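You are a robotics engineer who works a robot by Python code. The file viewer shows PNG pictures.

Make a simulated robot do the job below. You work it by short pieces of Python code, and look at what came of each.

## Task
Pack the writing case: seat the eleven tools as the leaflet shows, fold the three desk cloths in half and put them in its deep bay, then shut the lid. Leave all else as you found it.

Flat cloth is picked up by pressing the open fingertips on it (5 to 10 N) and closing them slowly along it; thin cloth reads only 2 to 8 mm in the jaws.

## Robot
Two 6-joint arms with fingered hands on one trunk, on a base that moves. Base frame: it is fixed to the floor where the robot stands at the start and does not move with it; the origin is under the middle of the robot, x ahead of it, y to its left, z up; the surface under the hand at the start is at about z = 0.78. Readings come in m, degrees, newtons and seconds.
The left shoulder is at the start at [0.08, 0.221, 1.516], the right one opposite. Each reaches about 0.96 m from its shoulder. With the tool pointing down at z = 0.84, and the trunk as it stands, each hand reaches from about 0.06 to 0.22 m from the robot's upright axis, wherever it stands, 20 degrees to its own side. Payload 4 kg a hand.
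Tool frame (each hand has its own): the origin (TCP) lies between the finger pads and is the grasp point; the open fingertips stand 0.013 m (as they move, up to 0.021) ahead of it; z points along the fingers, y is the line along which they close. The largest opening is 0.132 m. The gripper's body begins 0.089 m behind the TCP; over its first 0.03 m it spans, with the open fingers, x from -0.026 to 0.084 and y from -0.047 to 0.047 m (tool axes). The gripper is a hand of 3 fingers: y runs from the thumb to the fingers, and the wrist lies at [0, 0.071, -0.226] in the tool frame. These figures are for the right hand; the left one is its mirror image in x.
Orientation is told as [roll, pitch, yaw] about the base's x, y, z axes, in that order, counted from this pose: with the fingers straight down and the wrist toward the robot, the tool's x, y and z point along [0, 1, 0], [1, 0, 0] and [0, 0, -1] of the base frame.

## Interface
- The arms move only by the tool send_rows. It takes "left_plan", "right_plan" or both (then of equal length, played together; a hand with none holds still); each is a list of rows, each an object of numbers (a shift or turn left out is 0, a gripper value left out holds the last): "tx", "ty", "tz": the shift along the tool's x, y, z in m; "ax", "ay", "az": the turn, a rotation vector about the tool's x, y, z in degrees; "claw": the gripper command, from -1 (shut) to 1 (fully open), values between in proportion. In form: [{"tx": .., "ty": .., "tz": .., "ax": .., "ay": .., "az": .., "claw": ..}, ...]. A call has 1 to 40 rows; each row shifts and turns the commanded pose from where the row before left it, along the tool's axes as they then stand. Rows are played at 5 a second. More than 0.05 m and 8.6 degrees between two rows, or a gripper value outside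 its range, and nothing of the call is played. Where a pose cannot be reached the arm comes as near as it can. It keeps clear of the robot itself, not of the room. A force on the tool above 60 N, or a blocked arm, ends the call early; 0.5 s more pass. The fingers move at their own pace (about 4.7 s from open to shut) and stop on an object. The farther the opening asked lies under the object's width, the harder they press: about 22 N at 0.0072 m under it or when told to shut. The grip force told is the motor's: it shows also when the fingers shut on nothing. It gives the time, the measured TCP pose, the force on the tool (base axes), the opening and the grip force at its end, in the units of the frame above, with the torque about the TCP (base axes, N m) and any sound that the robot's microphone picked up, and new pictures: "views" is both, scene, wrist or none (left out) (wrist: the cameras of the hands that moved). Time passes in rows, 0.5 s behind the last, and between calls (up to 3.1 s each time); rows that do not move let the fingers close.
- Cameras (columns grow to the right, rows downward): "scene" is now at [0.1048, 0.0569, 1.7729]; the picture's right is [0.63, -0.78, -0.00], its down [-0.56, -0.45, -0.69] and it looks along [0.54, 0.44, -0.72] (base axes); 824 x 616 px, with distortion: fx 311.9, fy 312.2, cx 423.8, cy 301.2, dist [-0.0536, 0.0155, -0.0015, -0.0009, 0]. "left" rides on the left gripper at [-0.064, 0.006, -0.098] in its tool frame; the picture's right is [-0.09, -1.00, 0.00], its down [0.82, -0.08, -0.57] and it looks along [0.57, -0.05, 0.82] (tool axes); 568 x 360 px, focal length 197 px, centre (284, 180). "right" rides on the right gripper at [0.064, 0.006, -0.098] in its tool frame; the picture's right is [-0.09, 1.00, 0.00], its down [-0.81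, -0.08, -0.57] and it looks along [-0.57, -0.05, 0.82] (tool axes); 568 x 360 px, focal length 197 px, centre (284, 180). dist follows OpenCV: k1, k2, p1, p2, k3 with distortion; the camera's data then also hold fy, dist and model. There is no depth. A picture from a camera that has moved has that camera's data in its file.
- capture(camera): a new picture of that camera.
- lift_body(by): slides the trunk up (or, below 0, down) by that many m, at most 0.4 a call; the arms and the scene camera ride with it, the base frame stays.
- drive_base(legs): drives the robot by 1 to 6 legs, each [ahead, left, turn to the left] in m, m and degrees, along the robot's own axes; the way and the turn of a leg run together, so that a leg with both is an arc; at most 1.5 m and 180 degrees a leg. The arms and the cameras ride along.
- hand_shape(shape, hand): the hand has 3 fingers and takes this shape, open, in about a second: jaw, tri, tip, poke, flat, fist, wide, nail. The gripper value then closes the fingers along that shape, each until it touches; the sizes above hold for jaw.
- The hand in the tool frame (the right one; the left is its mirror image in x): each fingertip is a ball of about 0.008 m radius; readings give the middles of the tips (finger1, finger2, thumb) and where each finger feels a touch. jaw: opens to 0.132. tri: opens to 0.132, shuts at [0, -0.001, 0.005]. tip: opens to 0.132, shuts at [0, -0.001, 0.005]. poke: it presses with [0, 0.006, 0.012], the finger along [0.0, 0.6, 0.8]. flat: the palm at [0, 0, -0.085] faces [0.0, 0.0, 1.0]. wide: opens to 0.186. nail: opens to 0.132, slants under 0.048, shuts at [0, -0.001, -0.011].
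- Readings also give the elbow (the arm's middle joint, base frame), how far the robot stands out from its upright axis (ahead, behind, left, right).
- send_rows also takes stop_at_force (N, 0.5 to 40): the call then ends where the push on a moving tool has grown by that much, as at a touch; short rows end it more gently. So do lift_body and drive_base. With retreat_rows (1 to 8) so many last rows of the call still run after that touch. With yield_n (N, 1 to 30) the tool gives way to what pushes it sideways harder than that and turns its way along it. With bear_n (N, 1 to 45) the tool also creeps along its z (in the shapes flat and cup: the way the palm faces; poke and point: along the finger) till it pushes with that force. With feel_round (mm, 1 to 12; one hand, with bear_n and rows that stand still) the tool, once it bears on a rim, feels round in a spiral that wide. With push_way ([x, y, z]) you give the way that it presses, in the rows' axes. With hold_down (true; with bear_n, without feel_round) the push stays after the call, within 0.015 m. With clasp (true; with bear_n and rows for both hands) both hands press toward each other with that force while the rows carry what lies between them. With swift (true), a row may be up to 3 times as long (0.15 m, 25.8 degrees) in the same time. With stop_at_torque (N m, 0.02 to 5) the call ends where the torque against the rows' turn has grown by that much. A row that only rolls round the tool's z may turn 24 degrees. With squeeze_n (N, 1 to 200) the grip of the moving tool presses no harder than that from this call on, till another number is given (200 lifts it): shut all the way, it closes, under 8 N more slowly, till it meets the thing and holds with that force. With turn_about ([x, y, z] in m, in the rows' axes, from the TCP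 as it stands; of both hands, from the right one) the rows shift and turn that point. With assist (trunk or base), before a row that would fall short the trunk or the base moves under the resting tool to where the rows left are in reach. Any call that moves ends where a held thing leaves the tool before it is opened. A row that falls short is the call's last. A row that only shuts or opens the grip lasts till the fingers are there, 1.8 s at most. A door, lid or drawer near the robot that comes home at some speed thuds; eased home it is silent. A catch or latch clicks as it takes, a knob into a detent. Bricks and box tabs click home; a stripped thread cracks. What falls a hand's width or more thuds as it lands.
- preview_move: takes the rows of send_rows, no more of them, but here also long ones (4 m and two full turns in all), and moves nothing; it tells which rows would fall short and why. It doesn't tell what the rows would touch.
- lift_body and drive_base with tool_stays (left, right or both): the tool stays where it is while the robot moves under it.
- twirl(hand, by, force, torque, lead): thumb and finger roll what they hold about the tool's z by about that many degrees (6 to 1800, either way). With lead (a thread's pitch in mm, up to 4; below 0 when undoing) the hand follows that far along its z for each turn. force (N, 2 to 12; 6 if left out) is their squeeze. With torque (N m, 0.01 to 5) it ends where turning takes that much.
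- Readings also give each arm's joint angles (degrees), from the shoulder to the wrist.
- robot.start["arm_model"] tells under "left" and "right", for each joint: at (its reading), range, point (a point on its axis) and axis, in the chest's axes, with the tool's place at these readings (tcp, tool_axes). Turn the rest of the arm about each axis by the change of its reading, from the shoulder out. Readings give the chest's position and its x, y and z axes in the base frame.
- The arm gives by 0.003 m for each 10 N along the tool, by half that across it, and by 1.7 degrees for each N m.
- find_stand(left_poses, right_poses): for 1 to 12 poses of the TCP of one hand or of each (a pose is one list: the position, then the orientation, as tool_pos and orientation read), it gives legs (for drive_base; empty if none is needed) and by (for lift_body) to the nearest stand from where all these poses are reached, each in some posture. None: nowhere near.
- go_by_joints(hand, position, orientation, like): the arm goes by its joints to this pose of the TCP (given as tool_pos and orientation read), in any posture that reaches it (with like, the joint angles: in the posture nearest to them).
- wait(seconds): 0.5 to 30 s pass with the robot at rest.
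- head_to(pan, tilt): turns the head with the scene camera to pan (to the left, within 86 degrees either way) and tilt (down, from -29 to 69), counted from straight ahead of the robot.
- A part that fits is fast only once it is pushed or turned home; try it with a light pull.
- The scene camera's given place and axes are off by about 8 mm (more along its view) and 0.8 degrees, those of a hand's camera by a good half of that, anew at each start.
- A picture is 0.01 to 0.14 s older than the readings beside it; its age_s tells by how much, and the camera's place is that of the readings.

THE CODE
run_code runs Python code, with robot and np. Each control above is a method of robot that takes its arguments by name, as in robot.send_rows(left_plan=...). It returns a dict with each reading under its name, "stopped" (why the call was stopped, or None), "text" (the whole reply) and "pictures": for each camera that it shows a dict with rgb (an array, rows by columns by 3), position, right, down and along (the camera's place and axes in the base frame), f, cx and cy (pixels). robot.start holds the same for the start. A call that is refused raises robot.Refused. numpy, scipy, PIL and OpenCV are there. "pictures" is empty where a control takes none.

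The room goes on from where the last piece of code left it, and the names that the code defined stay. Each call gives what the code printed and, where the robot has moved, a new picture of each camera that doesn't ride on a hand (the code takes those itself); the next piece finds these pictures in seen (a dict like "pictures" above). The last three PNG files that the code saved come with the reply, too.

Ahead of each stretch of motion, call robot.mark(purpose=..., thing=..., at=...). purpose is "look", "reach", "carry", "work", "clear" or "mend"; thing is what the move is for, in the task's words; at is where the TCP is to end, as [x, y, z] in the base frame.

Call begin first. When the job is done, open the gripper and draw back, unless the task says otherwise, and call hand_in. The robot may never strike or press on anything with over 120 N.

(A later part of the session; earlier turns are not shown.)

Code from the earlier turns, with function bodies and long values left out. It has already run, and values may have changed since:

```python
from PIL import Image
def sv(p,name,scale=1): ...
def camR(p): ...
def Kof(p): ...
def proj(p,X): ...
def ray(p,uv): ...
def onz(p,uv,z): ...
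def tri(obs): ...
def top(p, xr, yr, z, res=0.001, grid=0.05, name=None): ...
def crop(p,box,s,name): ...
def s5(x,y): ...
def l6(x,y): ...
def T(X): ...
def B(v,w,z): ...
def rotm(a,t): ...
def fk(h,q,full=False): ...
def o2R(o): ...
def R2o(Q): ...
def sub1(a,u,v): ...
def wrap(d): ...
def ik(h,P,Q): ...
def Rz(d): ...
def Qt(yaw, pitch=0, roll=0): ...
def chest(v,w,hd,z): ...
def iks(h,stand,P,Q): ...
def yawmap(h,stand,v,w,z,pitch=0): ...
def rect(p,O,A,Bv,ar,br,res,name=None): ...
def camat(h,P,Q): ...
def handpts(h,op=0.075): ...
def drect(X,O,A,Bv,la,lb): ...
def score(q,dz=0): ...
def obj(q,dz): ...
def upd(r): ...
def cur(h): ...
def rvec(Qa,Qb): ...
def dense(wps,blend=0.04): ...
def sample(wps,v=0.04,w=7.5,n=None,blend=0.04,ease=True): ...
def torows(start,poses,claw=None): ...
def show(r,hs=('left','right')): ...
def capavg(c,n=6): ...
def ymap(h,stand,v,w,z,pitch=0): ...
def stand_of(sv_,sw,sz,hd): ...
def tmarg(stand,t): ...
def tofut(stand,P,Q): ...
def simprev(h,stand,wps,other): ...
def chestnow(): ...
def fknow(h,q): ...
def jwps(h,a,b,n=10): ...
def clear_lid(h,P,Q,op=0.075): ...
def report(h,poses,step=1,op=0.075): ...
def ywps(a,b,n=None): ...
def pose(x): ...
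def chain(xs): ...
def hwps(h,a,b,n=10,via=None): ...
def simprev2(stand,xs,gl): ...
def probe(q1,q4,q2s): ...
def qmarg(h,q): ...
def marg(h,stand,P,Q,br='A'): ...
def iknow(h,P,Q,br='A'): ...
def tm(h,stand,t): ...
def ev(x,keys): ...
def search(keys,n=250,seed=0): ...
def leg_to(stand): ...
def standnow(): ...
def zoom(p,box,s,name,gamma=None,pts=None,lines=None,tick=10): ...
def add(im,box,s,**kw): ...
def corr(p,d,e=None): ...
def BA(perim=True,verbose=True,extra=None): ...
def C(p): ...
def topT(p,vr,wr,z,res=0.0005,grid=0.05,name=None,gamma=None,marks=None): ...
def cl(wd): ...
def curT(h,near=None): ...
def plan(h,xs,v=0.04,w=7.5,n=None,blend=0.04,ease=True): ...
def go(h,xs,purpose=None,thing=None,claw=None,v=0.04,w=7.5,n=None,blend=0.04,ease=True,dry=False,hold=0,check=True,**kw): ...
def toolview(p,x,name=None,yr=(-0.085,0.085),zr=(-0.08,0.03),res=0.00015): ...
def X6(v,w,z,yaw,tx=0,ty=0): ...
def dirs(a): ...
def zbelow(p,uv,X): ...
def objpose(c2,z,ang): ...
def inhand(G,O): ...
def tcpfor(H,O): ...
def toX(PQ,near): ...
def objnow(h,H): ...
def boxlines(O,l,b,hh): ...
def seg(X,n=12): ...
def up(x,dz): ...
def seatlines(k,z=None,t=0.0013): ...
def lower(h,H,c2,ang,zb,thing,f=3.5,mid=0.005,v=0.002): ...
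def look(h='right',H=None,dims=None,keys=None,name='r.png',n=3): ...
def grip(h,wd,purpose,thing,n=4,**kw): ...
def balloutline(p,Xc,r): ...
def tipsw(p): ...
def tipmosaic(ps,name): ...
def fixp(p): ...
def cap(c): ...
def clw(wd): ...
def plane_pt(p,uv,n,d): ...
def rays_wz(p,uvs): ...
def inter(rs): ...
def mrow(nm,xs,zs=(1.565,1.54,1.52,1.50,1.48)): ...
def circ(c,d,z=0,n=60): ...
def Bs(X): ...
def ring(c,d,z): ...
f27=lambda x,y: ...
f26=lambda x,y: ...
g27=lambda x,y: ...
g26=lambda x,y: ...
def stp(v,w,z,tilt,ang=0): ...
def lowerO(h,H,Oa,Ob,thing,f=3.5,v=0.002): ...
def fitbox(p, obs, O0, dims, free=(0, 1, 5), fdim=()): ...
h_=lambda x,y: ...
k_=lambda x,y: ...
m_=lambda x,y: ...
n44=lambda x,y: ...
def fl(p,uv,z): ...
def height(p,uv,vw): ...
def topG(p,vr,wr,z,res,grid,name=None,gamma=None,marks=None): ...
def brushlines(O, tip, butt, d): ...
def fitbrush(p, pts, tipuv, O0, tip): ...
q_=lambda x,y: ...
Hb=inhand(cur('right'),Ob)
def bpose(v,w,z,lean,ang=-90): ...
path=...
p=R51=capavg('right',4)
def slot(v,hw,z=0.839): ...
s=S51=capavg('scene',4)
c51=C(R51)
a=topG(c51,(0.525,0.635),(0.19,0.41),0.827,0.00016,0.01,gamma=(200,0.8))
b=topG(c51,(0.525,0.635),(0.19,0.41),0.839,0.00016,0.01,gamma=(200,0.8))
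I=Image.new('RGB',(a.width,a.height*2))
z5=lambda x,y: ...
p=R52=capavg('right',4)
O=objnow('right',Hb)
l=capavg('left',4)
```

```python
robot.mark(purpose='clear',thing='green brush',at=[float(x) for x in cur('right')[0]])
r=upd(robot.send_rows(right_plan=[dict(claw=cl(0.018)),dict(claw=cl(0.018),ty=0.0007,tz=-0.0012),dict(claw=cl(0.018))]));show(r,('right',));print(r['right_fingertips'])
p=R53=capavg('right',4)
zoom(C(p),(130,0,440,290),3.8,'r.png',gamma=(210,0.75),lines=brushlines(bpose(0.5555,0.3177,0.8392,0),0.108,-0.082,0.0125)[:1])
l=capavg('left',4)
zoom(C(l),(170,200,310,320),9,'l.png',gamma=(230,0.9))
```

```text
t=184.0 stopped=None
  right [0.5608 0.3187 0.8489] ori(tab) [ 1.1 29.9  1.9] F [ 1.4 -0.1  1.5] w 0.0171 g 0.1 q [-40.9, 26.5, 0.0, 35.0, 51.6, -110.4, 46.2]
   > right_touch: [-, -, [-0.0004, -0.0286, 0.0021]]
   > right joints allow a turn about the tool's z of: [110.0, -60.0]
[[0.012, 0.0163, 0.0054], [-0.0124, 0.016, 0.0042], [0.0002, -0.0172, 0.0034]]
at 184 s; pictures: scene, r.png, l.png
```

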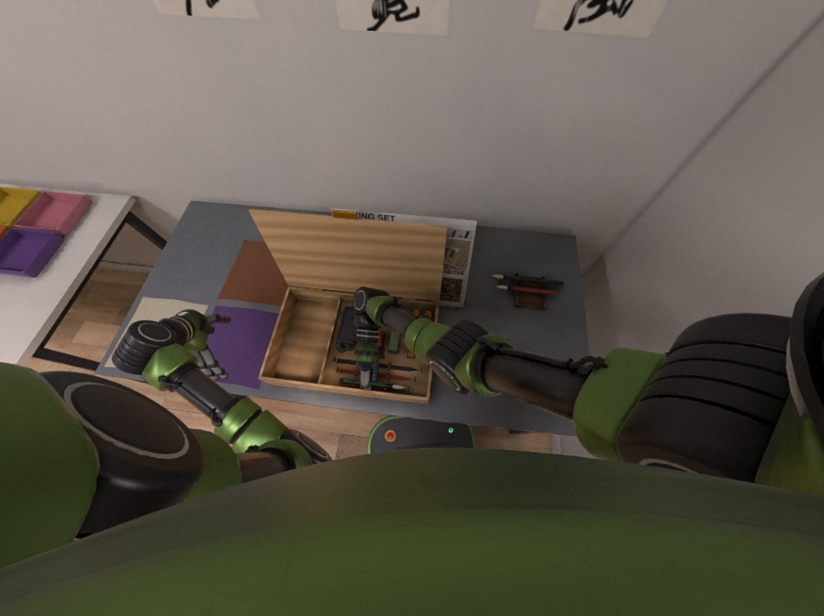

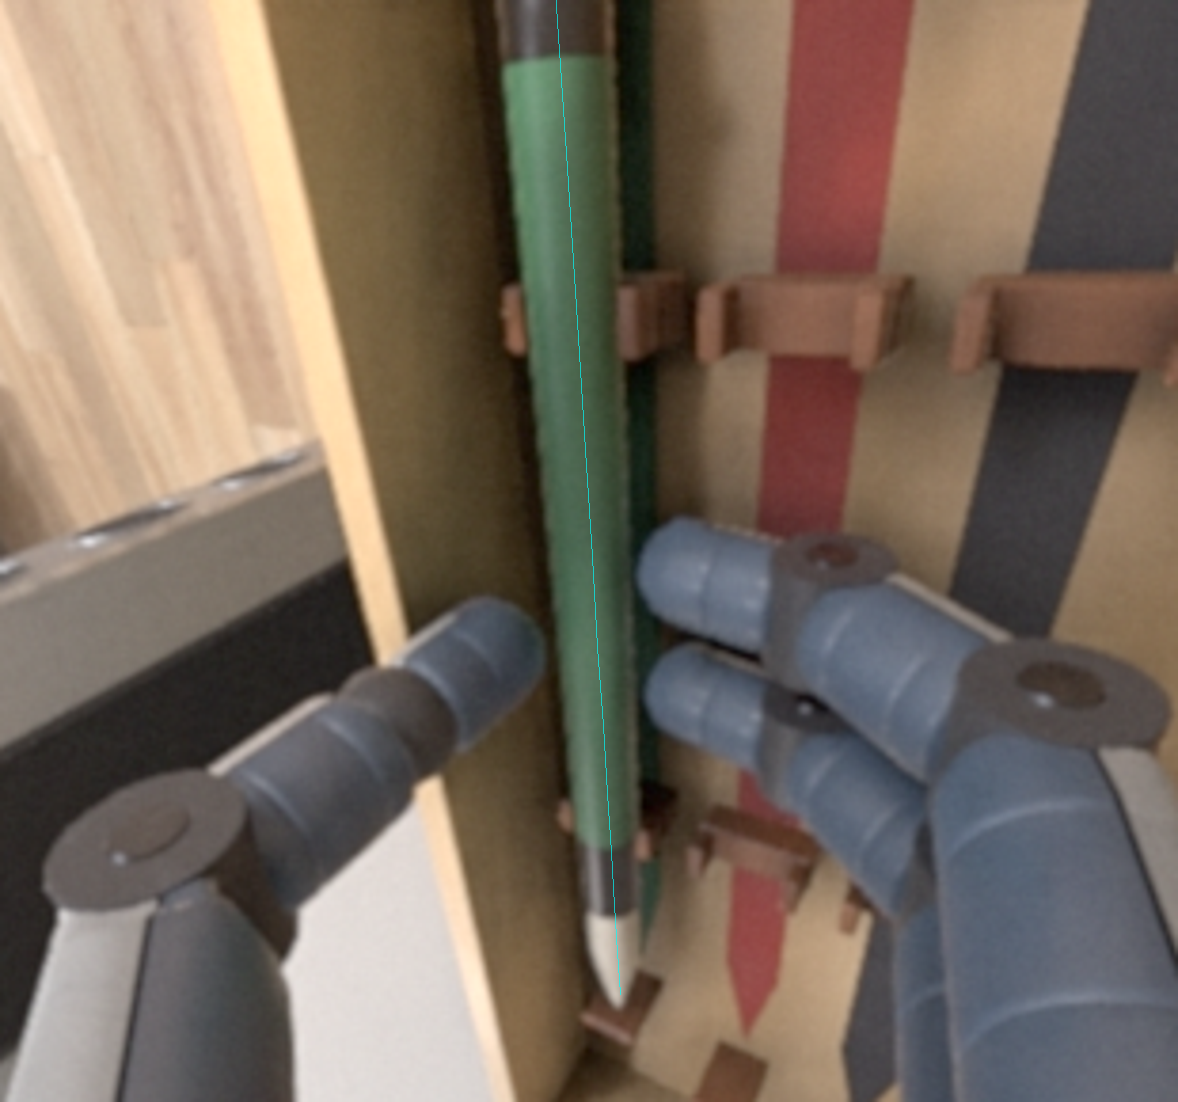

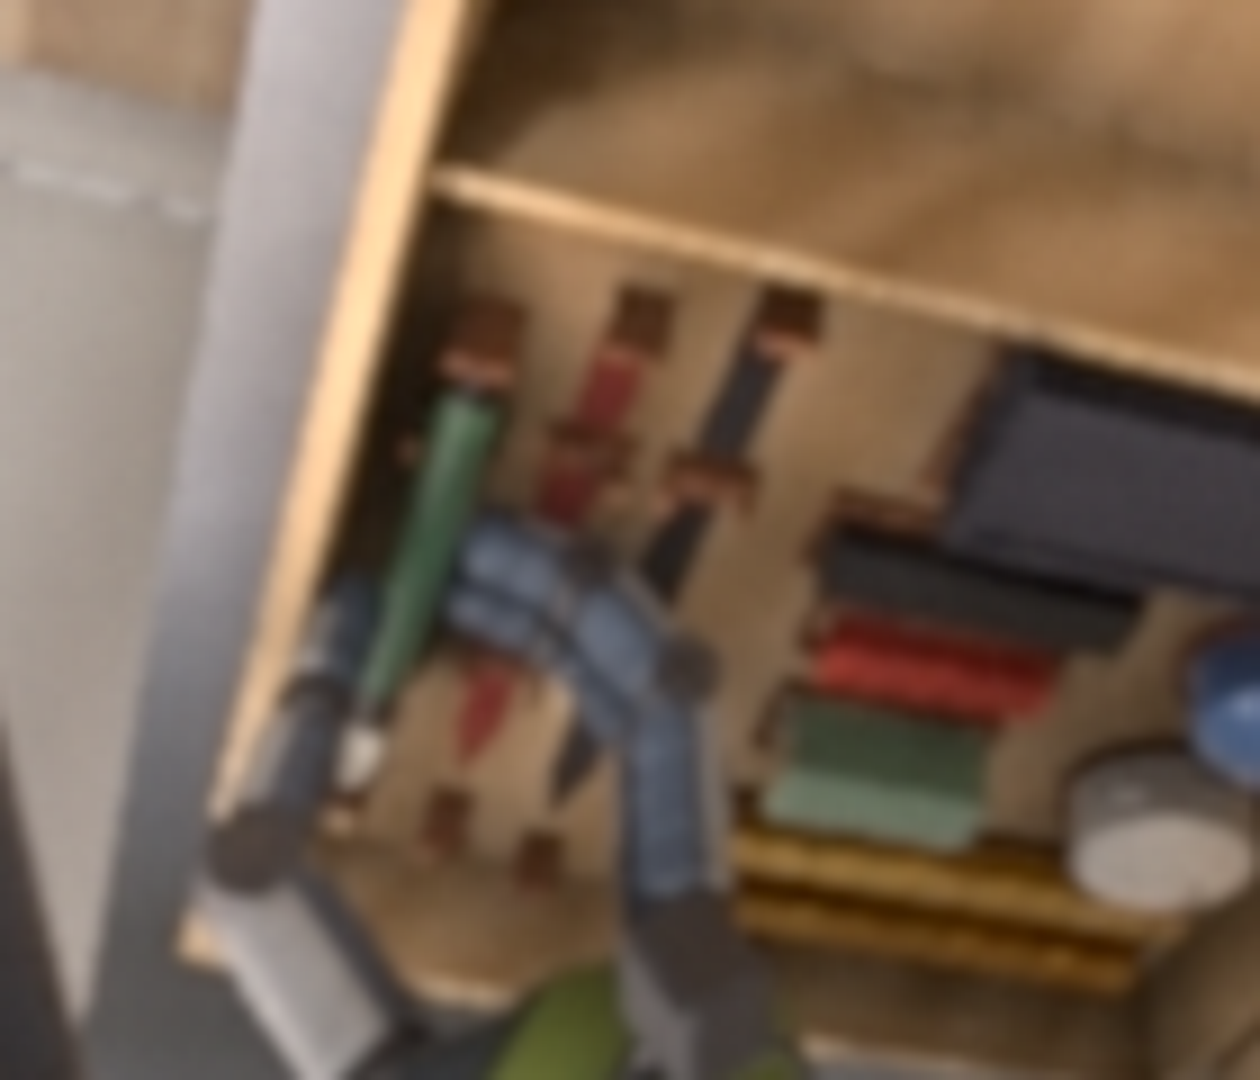

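```python
path=[(0.572,0.319,0.868,1.7,25),(0.592,0.305,0.885,-3,15),(0.63,0.25,0.898,-22,5),(0.72,0.08,0.902,-82),(0.85,-0.10,0.878,-152),(0.9358,-0.162,0.836,-180)]
ps=go('right',path,dry=True,v=0.045,w=8.2)
r=go('right',path,'reach','red brush',v=0.045,w=8.2,claw=lambda i,n: cl(0.018) if i<3 else cl(0.025))
p=R54=capavg('right',4)
topG(C(p),(0.86,1.01),(-0.30,0.0),0.7995,0.00022,0.01,'t.png',gamma=(170,0.7))
s=capavg('scene',3)
zoom(C(s),(250,270,470,410),6,'s.png',gamma=(200,0.8))
```

```text
0 [0.569 0.318 0.862] [ 1. 26.  2.] m2 [ -41.   22.   47.   51. -113.   52.] [0.075 0.841 0.26 ]
2 [0.596 0.299 0.886] [-1. 14. -5.] m3 [ -40.   12.   71.   47. -112.   65.] [0.101 0.868 0.232]
4 [0.624 0.258 0.896] [ -2.   6. -19.] m7 [ -36.    4.   86.   43. -108.   74.] [0.109 0.88  0.174]
6 [0.649 0.214 0.899] [ -2.   3. -35.] m12 [ -29.   -2.   93.   42. -103.   82.] [0.104 0.883 0.113]
8 [0.673 0.169 0.9  ] [ -2.   2. -51.] m17 [-21.  -6.  99.  41. -98.  88.] [0.104 0.885 0.054]
10 [0.697 0.124 0.901] [ -1.   1. -67.] m22 [-12. -10. 102.  41. -93.  93.] [ 0.079  0.887 -0.002]
12 [0.721 0.079 0.902] [ -0.   0. -82.] m28 [ -3. -12. 105.  39. -87.  98.] [ 0.081  0.888 -0.051]
14 [0.75  0.038 0.896] [  0.   0. -98.] m10 [  5. -12. 103.  39. -82. 103.] [ 0.108  0.882 -0.092]
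16 [ 0.78  -0.003  0.891] [   0.    0. -114.] m12 [ 11. -10. 101.  37. -75. 110.] [ 0.115  0.877 -0.128]
18 [ 0.81  -0.044  0.886] [   0.    0. -130.] m14 [ 17.  -8.  98.  34. -69. 119.] [ 0.117  0.871 -0.158]
20 [ 0.839 -0.085  0.88 ] [   0.    0. -146.] m18 [ 21.  -4.  94.  30. -62. 129.] [ 0.14   0.866 -0.185]
22 [ 0.881 -0.122  0.863] [   0.    0. -162.] m24 [ 23.   2.  84.  23. -52. 142.] [ 0.158  0.849 -0.209]
24 [ 0.925 -0.154  0.841] [   0.    0. -176.] m15 [ 24.  10.  71.  15. -43. 157.] [ 0.183  0.827 -0.242]
25 [ 0.936 -0.162  0.836] [  0.   0. 180.] m11 [ 24.  12.  67.  12. -40. 161.] [ 0.191  0.822 -0.25 ]
26 every row is in reach
right fingertips at the last pose, as now bent (base frame): [[0.914, 0.193, 0.829], [0.905, 0.215, 0.829], [0.94, 0.217, 0.83]]
t=189.8 stopped=None
  right [ 0.9345 -0.1636  0.8339] ori(tab) [ -0.1  -0.5 179.9] F [-0.4 -0.7 -0.1] w 0.0235 g 0.0 q [24.8, 10.9, 0.0, 68.0, 12.8, -40.7, 160.3]
   > right joints allow a turn about the tool's z of: [0.0, -110.0]
at 190 s; pictures: scene, t.png, s.png
```

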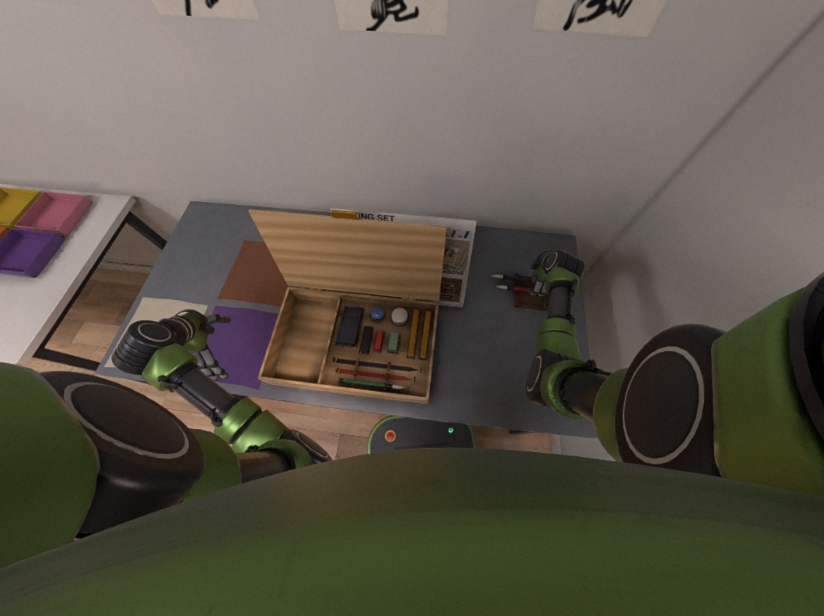

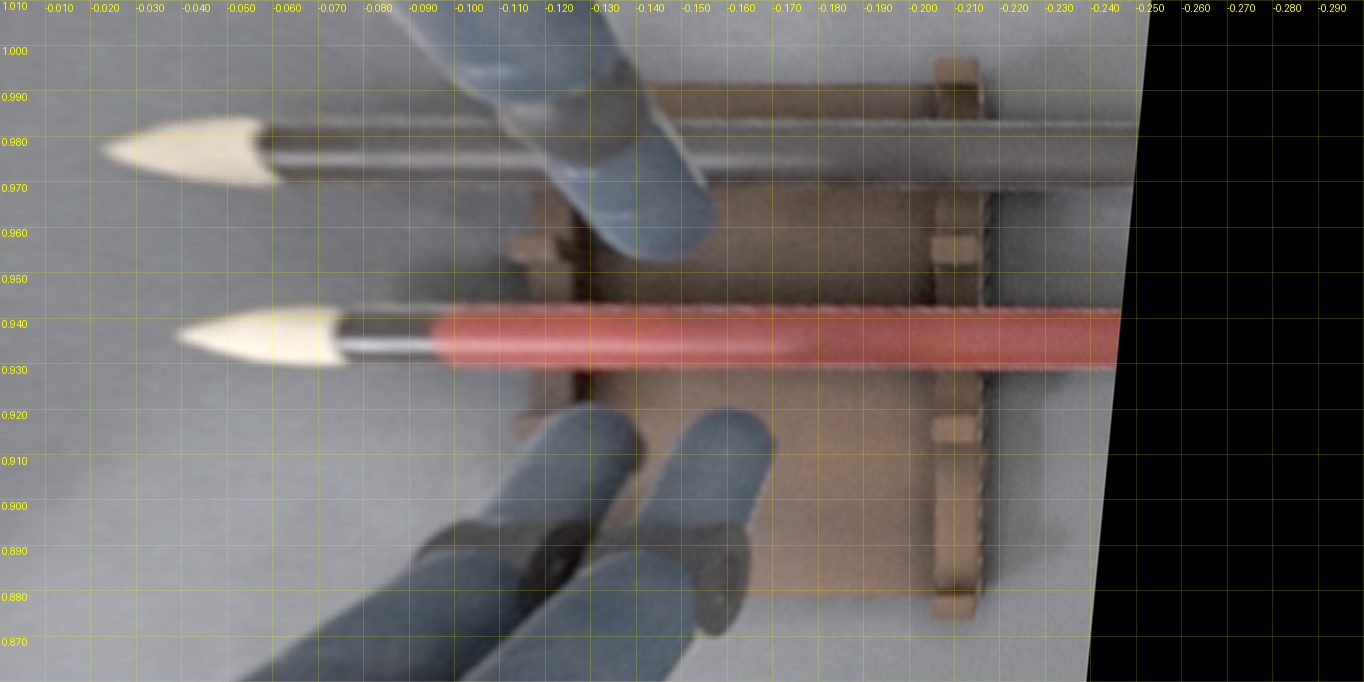

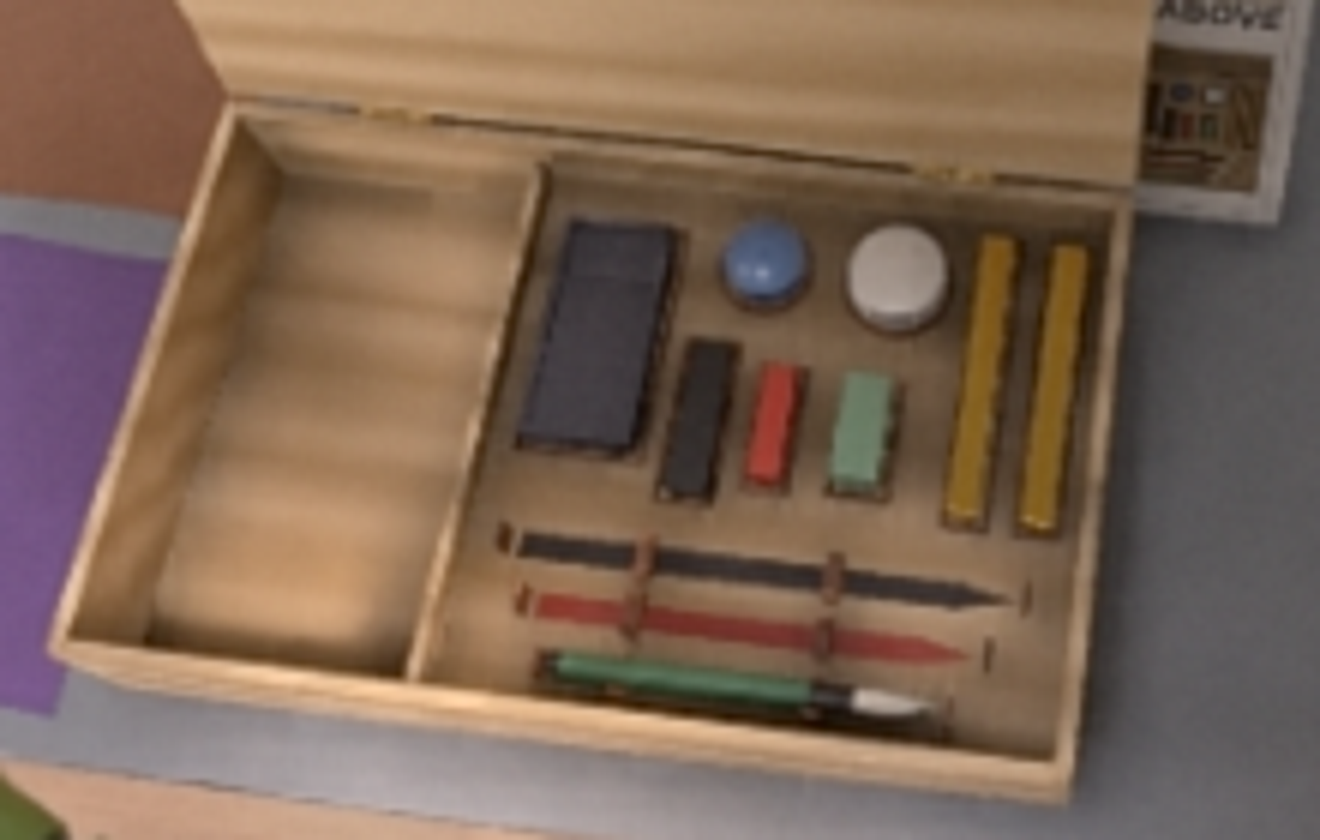

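```python
r=go('right',[(0.9358,-0.162,0.822,-180),(0.9358,-0.162,0.8038,-180)],'reach','red brush',claw=cl(0.025),v=0.012)
r=grip('right',0,'reach','red brush',n=4,squeeze_n=8)
p=R55=capavg('right',4)
Ob=objpose((0.9358,-0.162),0.7995,90)
zoom(C(p),(130,0,440,290),3.8,'r.png',gamma=(190,0.75),lines=brushlines(Ob,0.124,-0.096,0.0135))
```

```text
t=192.0 stopped=None
  right [ 0.9351 -0.1612  0.8039] ori(tab) [ -0.2   0.  180. ] F [-0.3 -1.   0.1] w 0.0235 g 0.2 q [24.5, 12.7, 0.0, 60.1, 15.0, -34.3, 157.8]
   > right joints allow a turn about the tool's z of: [0.0, -90.0]
t=193.7 stopped=None
  right [ 0.9351 -0.161   0.8038] ori(tab) [ -0.2   0.  180. ] F [ 0.1 -0.6  0.1] w 0.009 g 7.9 q [24.5, 12.7, 0.0, 60.1, 15.0, -34.3, 157.8]
   > left_mean force: [-0.12, 0.14, 0.38]
   > right_mean force: [0.23, -0.68, 0.32]
   > right_touch: [[0.0115, 0.0071, 0.0054], [-0.011, 0.0068, 0.0049], [-0.0004, -0.0058, 0.0037]]
   > right joints allow a turn about the tool's z of: [0.0, -90.0]
[[0.0127, 0.0131, 0.0054], [-0.0119, 0.0131, 0.0054], [0.0, -0.0135, 0.0042]]
at 194 s; pictures: scene, r.png
```

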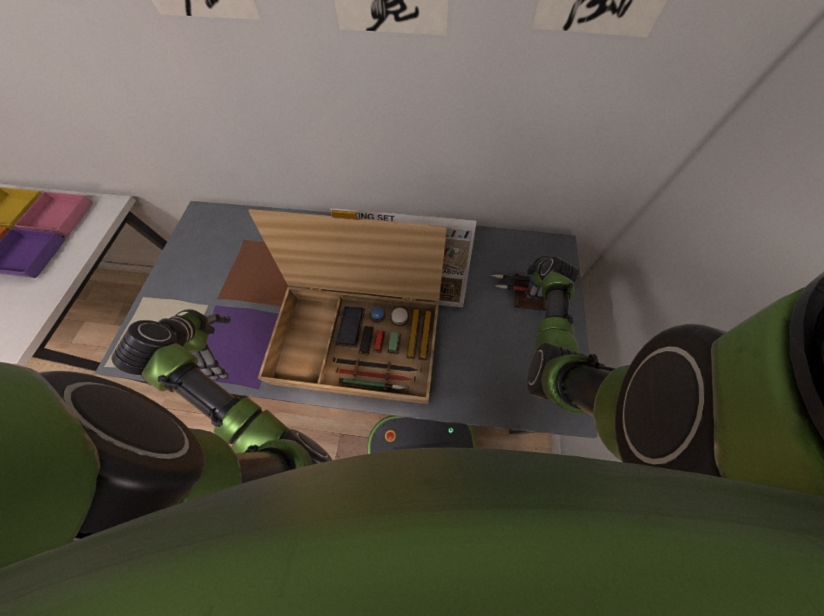

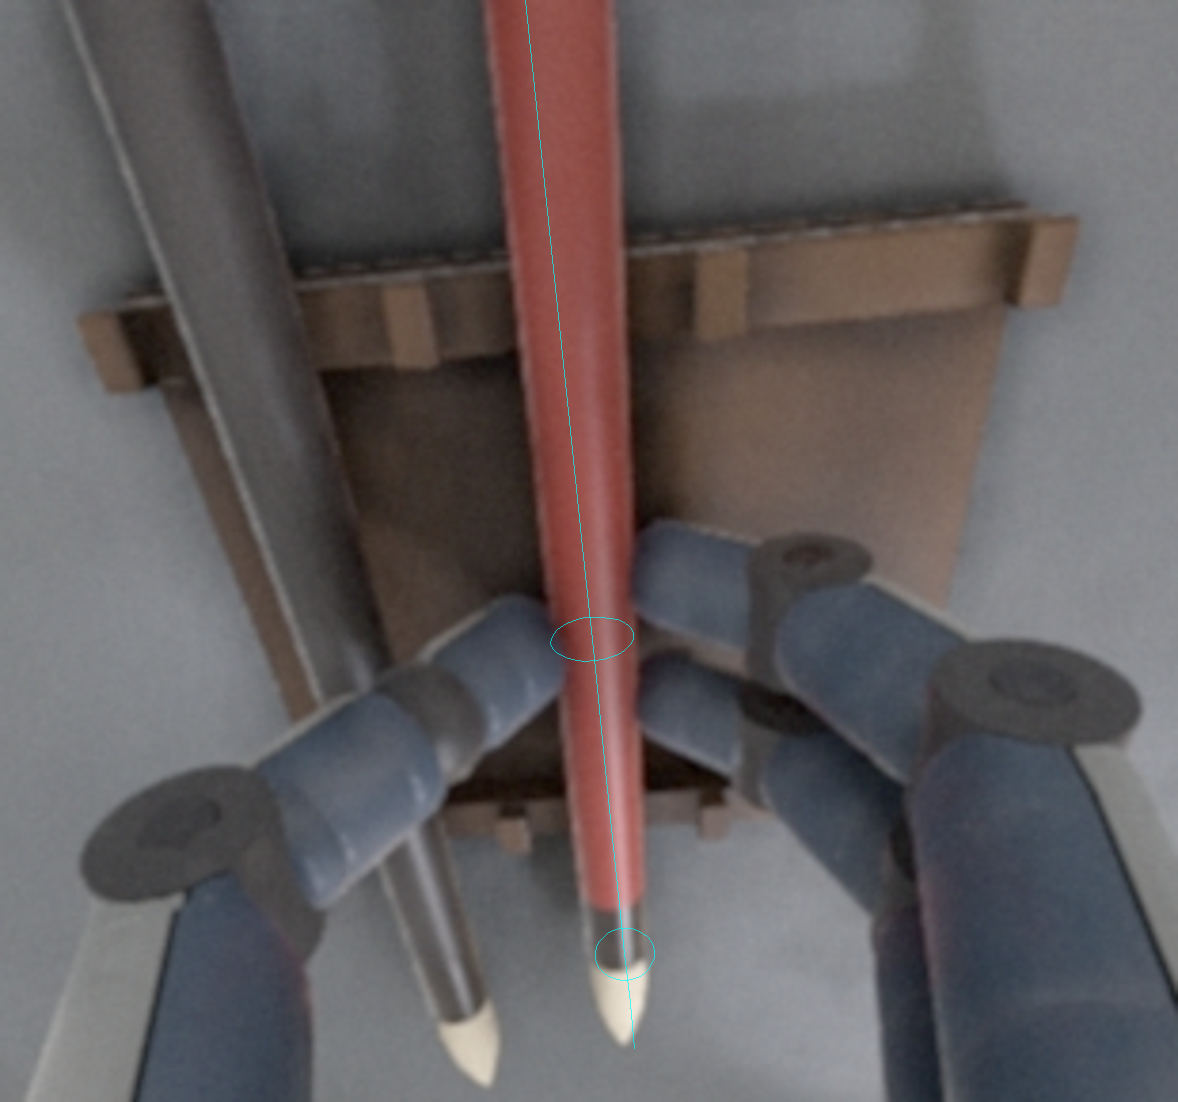

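```python
Ob=fitbrush(C(R55),[q_(550,10),q_(576,400),q_(604,760),q_(614,930)],q_(625,1049),Ob,0.124)
Hb=inhand(cur('right'),Ob);print(Hb[0])
xs=toX(tcpfor(Hb,bpose(0.588,0.319,0.860,12)),0);print(xs)
path=[(0.933,-0.161,0.837,-180),(0.845,-0.10,0.882,-152),(0.71,0.08,0.905,-80),(0.63,0.26,0.897,-18,4),(0.597,0.316,0.88,xs[3],10),xs]
r=go('right',path,'carry','red brush',v=0.04,w=8.2)
p=R56=capavg('right',4)
O=objnow('right',Hb);print(T(O[0]),T(O[1][:,0]))
zoom(C(p),(0,0,568,360),2.5,'r.png',gamma=(210,0.8),lines=brushlines(O,0.124,-0.096,0.0135))
a=topG(C(p),(0.535,0.635),(0.17,0.41),0.827,0.00018,0.01,gamma=(200,0.8))
b=topG(C(p),(0.535,0.635),(0.17,0.41),0.839,0.00018,0.01,gamma=(200,0.8))
I=Image.new('RGB',(a.width,a.height*2));I.paste(a,(0,0));I.paste(b,(0,a.height));I.save('t.png')
s=capavg('scene',4)
zoom(C(s),(310,340,440,410),10,'s.png',gamma=(200,0.8))
```

```text
brush [ 0.9354 -0.1619  0.7995] [ 0.    0.   88.54] [-0.2  0.3 -0.2  0.4 -0.3  0. ]
[ 0.00084148 -0.00035149  0.00429709]
[ 0.58925832  0.31818275  0.8641286   1.46048637 11.9949025  -0.19993503]
t=199.6 stopped=None
  right [0.5892 0.3195 0.861 ] ori(tab) [-0.1 11.8  1.5] F [ 0.  -0.4  0.6] w 0.0093 g 8.3 q [-43.9, 16.3, 0.0, 61.7, 42.2, -108.8, 56.9]
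   > right_touch: [[0.0117, 0.0076, 0.0051], [-0.0108, 0.0064, 0.0054], [-0.0001, -0.0061, 0.0037]]
   > right joints allow a turn about the tool's z of: [110.0, -10.0]
[0.588  0.3203 0.8569] [ 0.0009 -1.      0.0035]
at 200 s; pictures: scene, r.png, t.png, s.png
```

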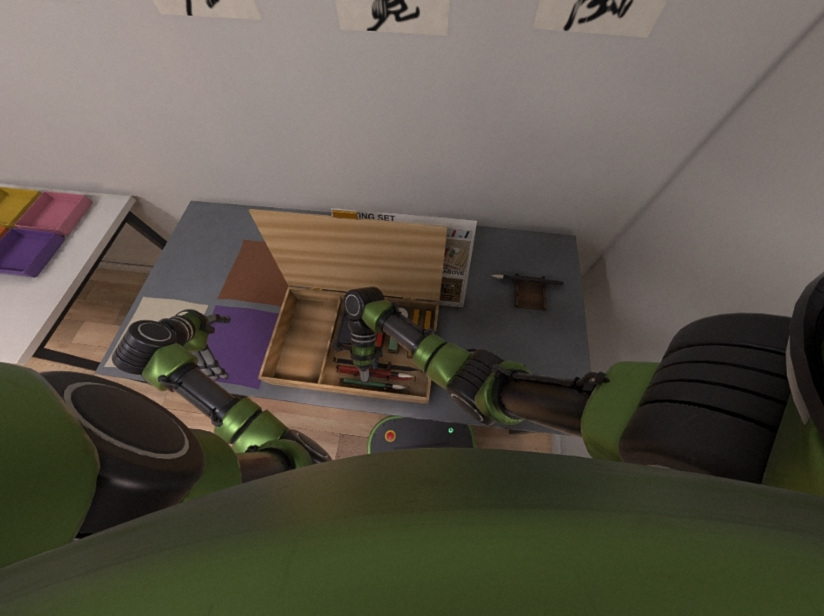

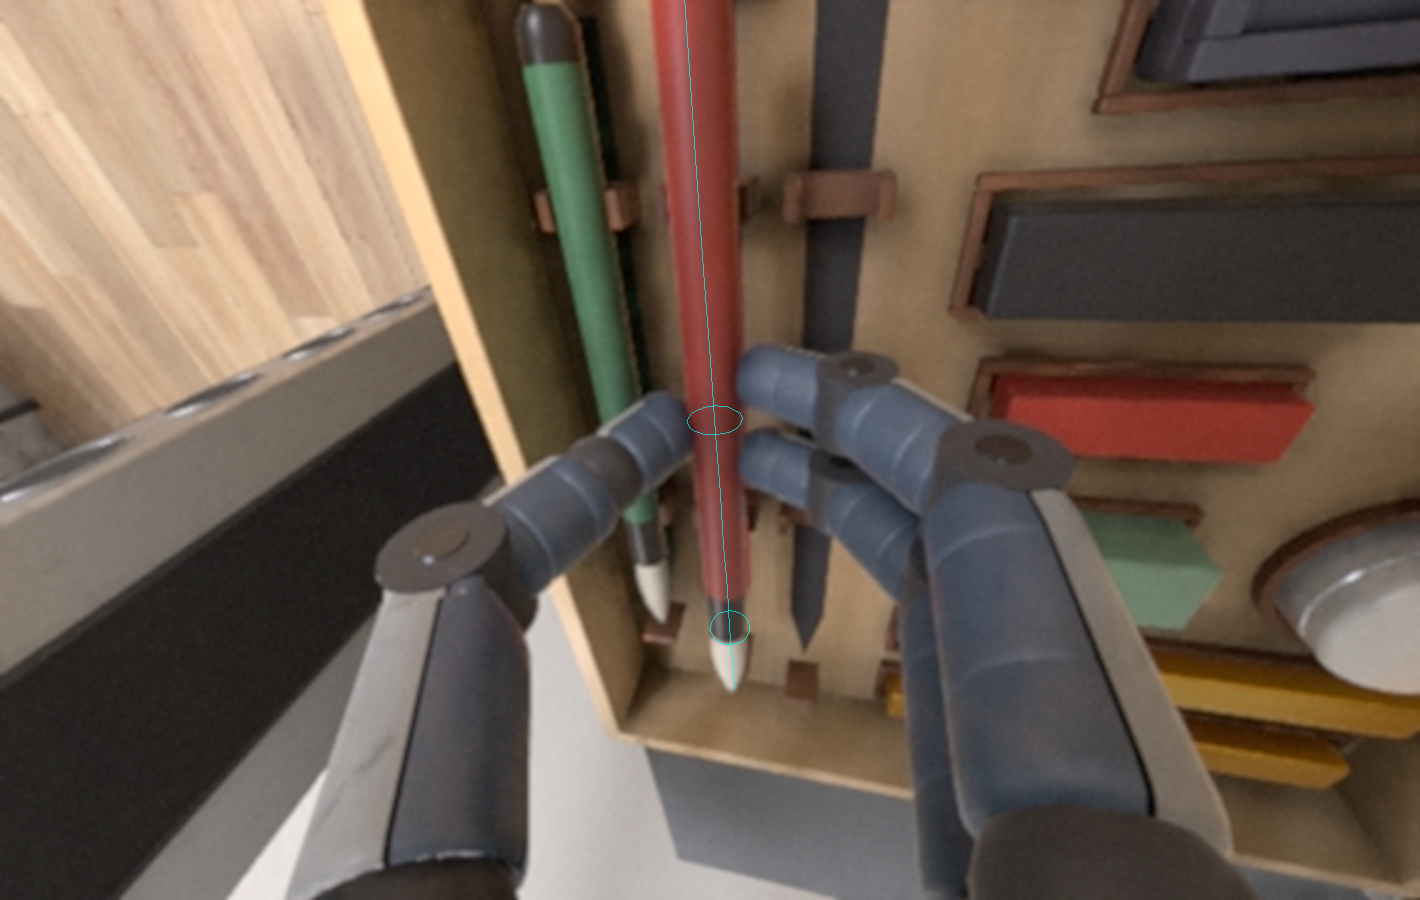

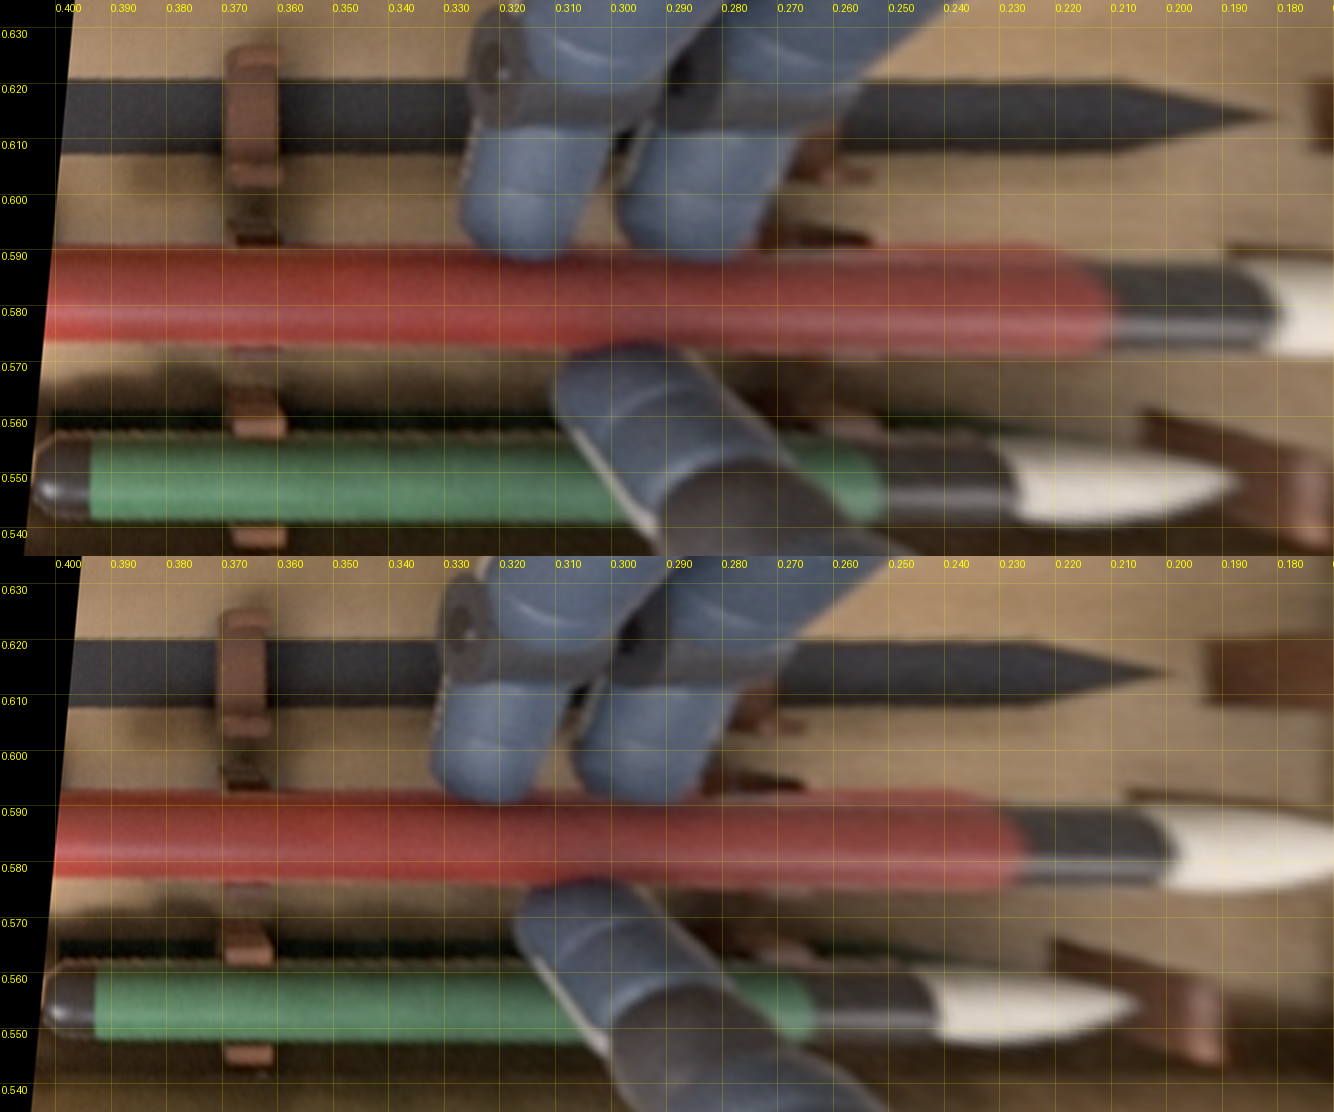

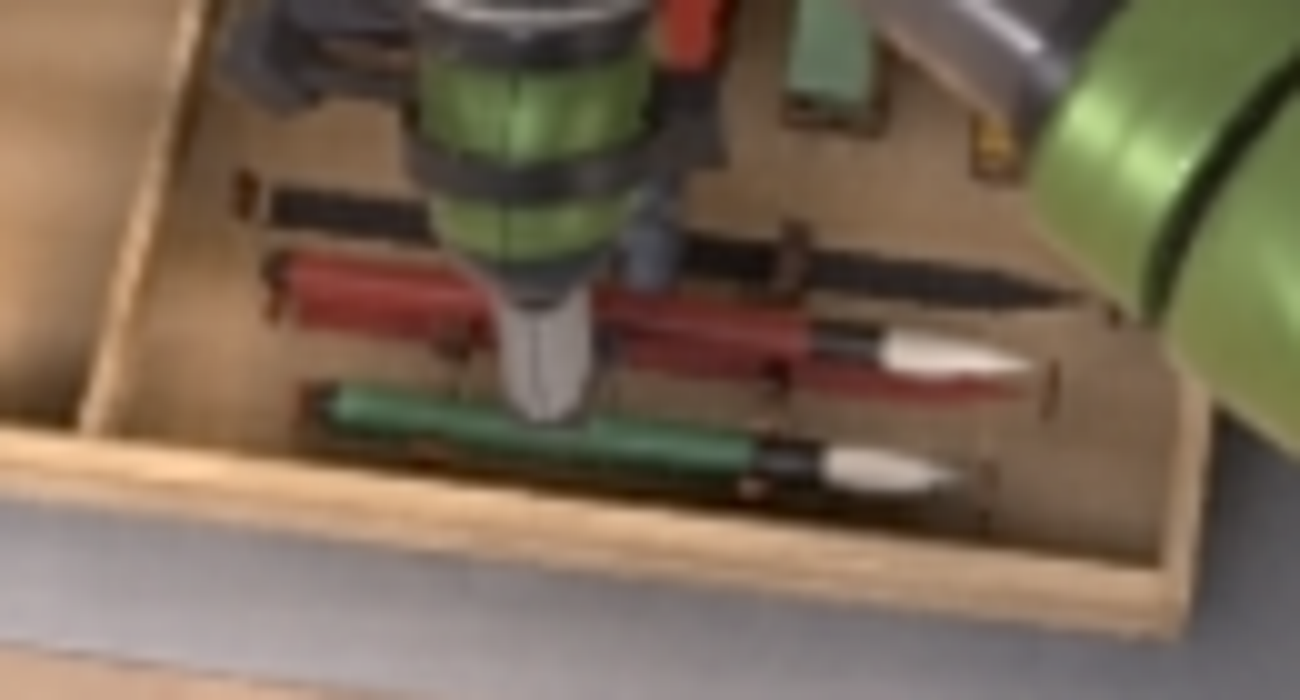

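```python
r=lowerO('right',Hb,bpose(0.5858,0.318,0.848,13),bpose(0.5852,0.318,0.8428,13),'red brush',f=3.5,v=0.0025)
p=R57=capavg('right',4)
zoom(C(p),(130,0,440,290),3.8,'r.png',gamma=(210,0.75))
l=capavg('left',4)
zoom(C(l),(170,200,310,320),9,'l.png',gamma=(230,0.9))
```

```text
t=201.2 stopped=None
  right [0.5869 0.3161 0.847 ] ori(tab) [ 0.1 12.8  1.5] F [-0.8 -0.1 -0.1] w 0.0093 g 8.0 q [-43.5, 17.0, 0.0, 57.9, 42.3, -107.2, 54.5]
   > right_touch: [[0.0123, 0.0073, 0.0047], [-0.0109, 0.0056, 0.0047], [0.0007, -0.0056, 0.0046]]
   > right joints allow a turn about the tool's z of: [110.0, -20.0]
6 rows; object [0.5855 0.3169 0.8429] [-12.8   -0.03 -89.99]
at 201 s; pictures: scene, r.png, l.png
```

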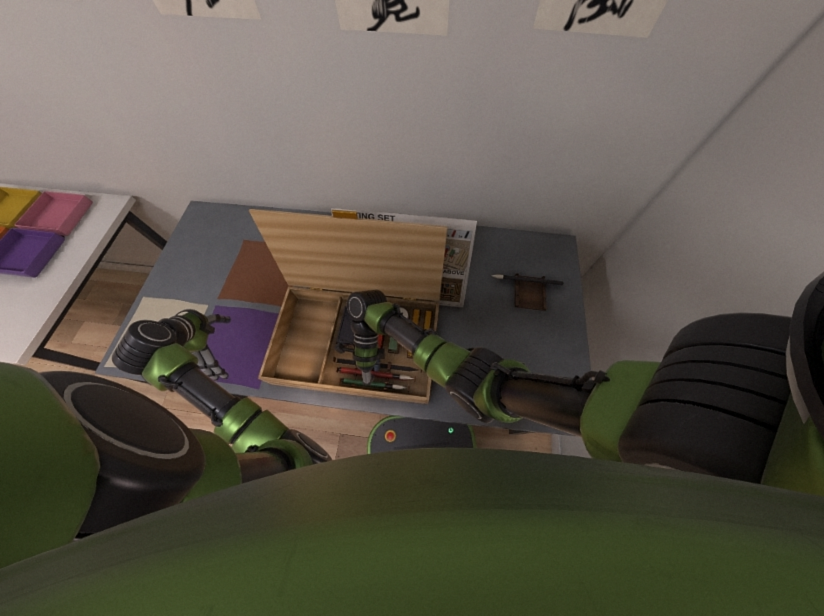

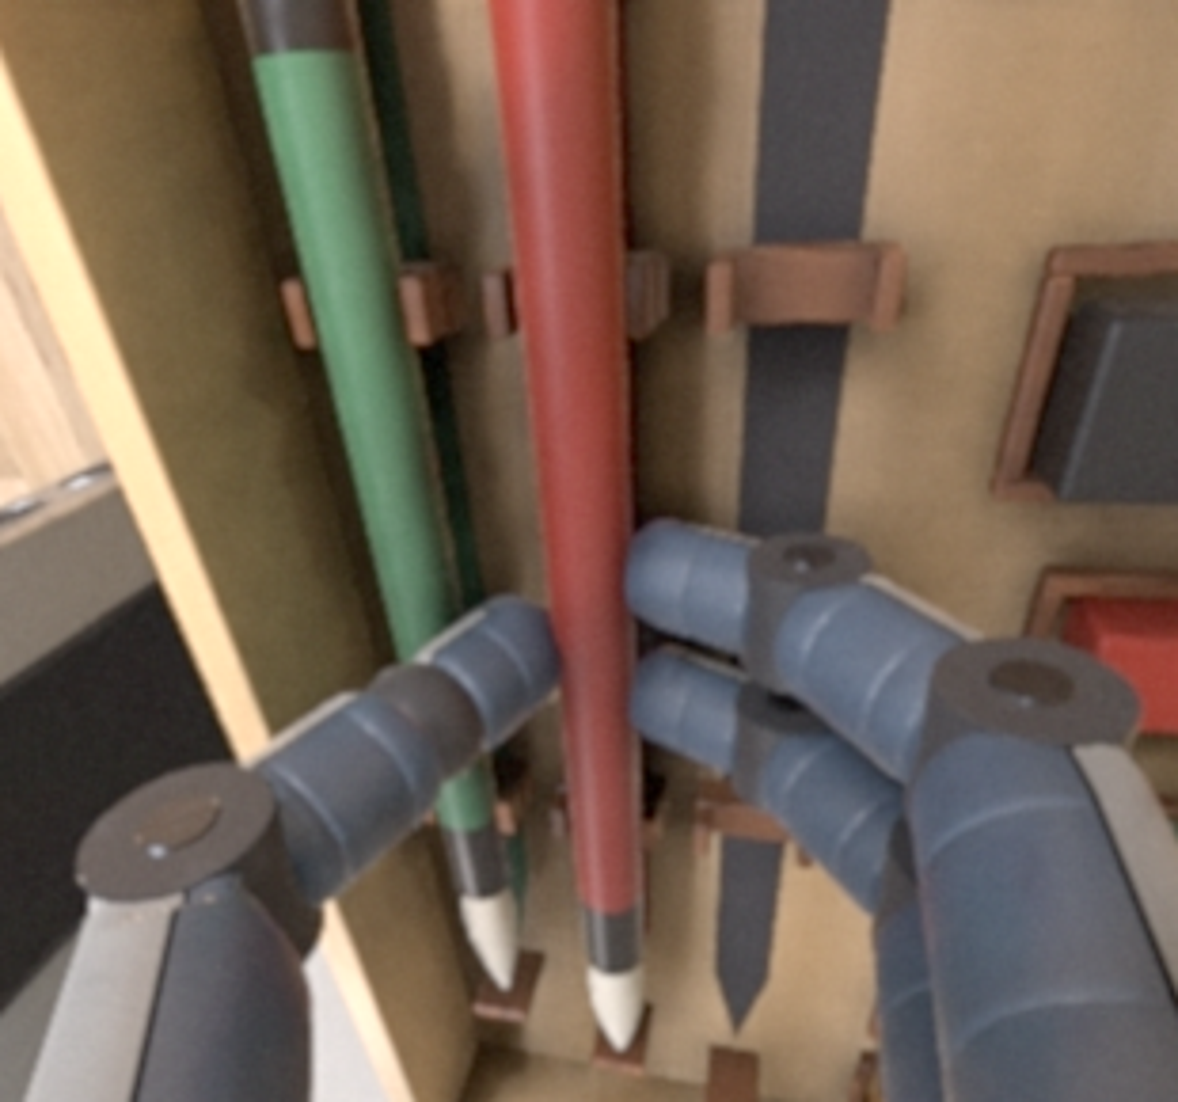

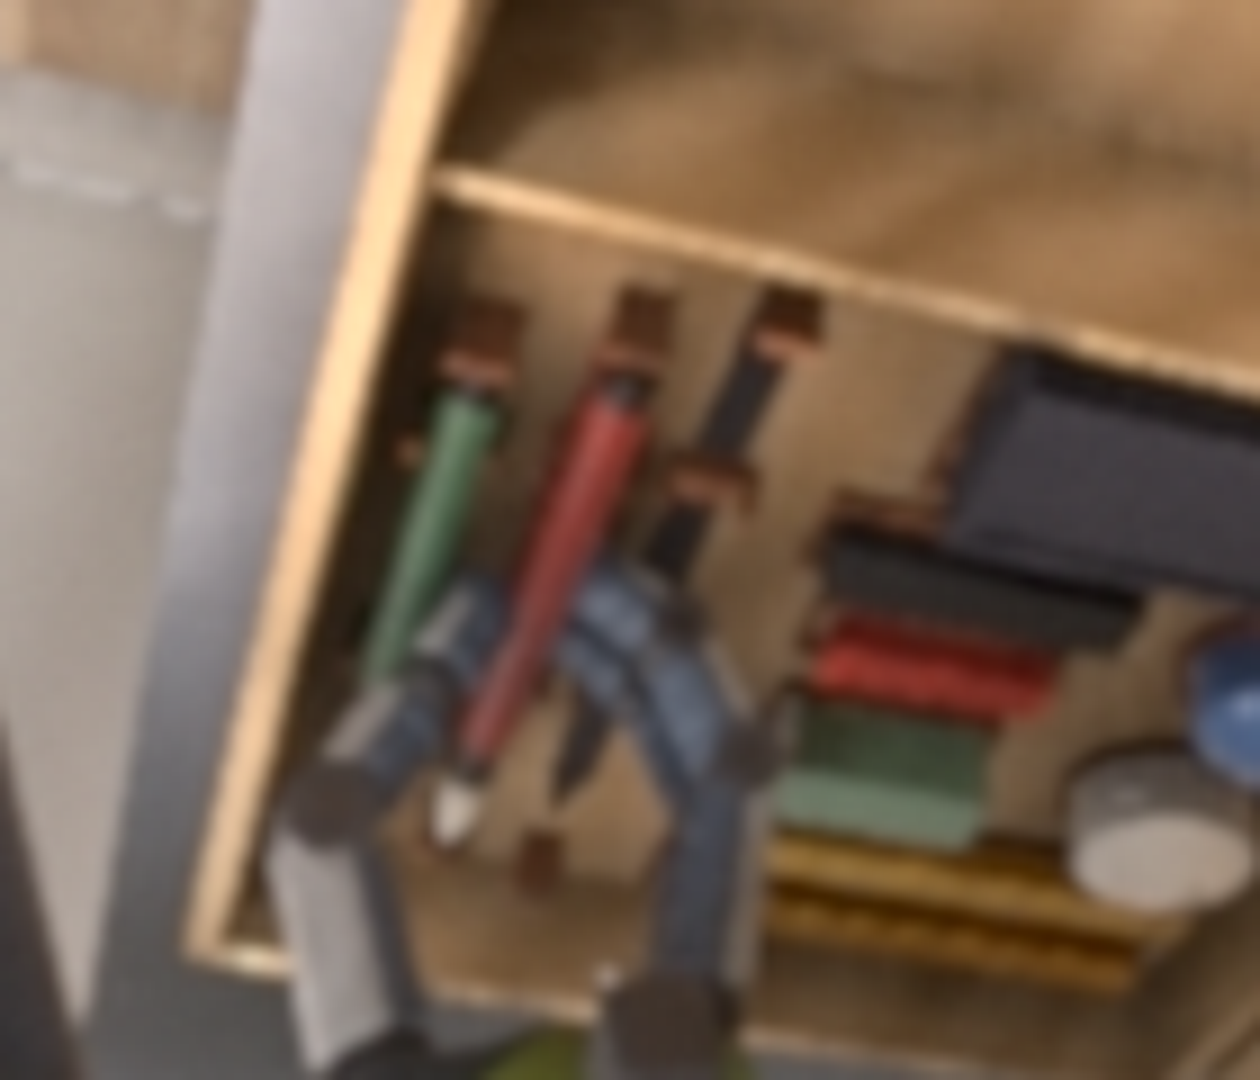

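```python
robot.mark(purpose='clear',thing='red brush',at=[float(x) for x in cur('right')[0]])
r=upd(robot.send_rows(right_plan=[dict(claw=cl(0.018)),dict(claw=cl(0.018),tz=-0.001),dict(claw=cl(0.018),tz=-0.001)]));show(r,('right',));print(r['right_fingertips'])
p=R58=capavg('right',4)
zoom(C(p),(130,0,440,290),3.8,'r.png',gamma=(210,0.75),lines=brushlines(bpose(0.585,0.3177,0.8405,0),0.124,-0.099,0.0135)[:1])
l=capavg('left',4)
zoom(C(l),(170,200,310,320),9,'l.png',gamma=(230,0.9))
```

```text
t=202.8 stopped=None
  right [0.5869 0.3162 0.8485] ori(tab) [ 0.1 12.8  1.6] F [-0.6  0.   0. ] w 0.0165 g 0.1 q [-43.5, 16.9, 0.0, 58.4, 42.3, -107.5, 54.7]
   > right joints allow a turn about the tool's z of: [110.0, -20.0]
[[0.0126, 0.0172, 0.0044], [-0.0117, 0.0161, 0.0049], [0.0001, -0.0174, 0.0038]]
at 203 s; pictures: scene, r.png, l.png
```

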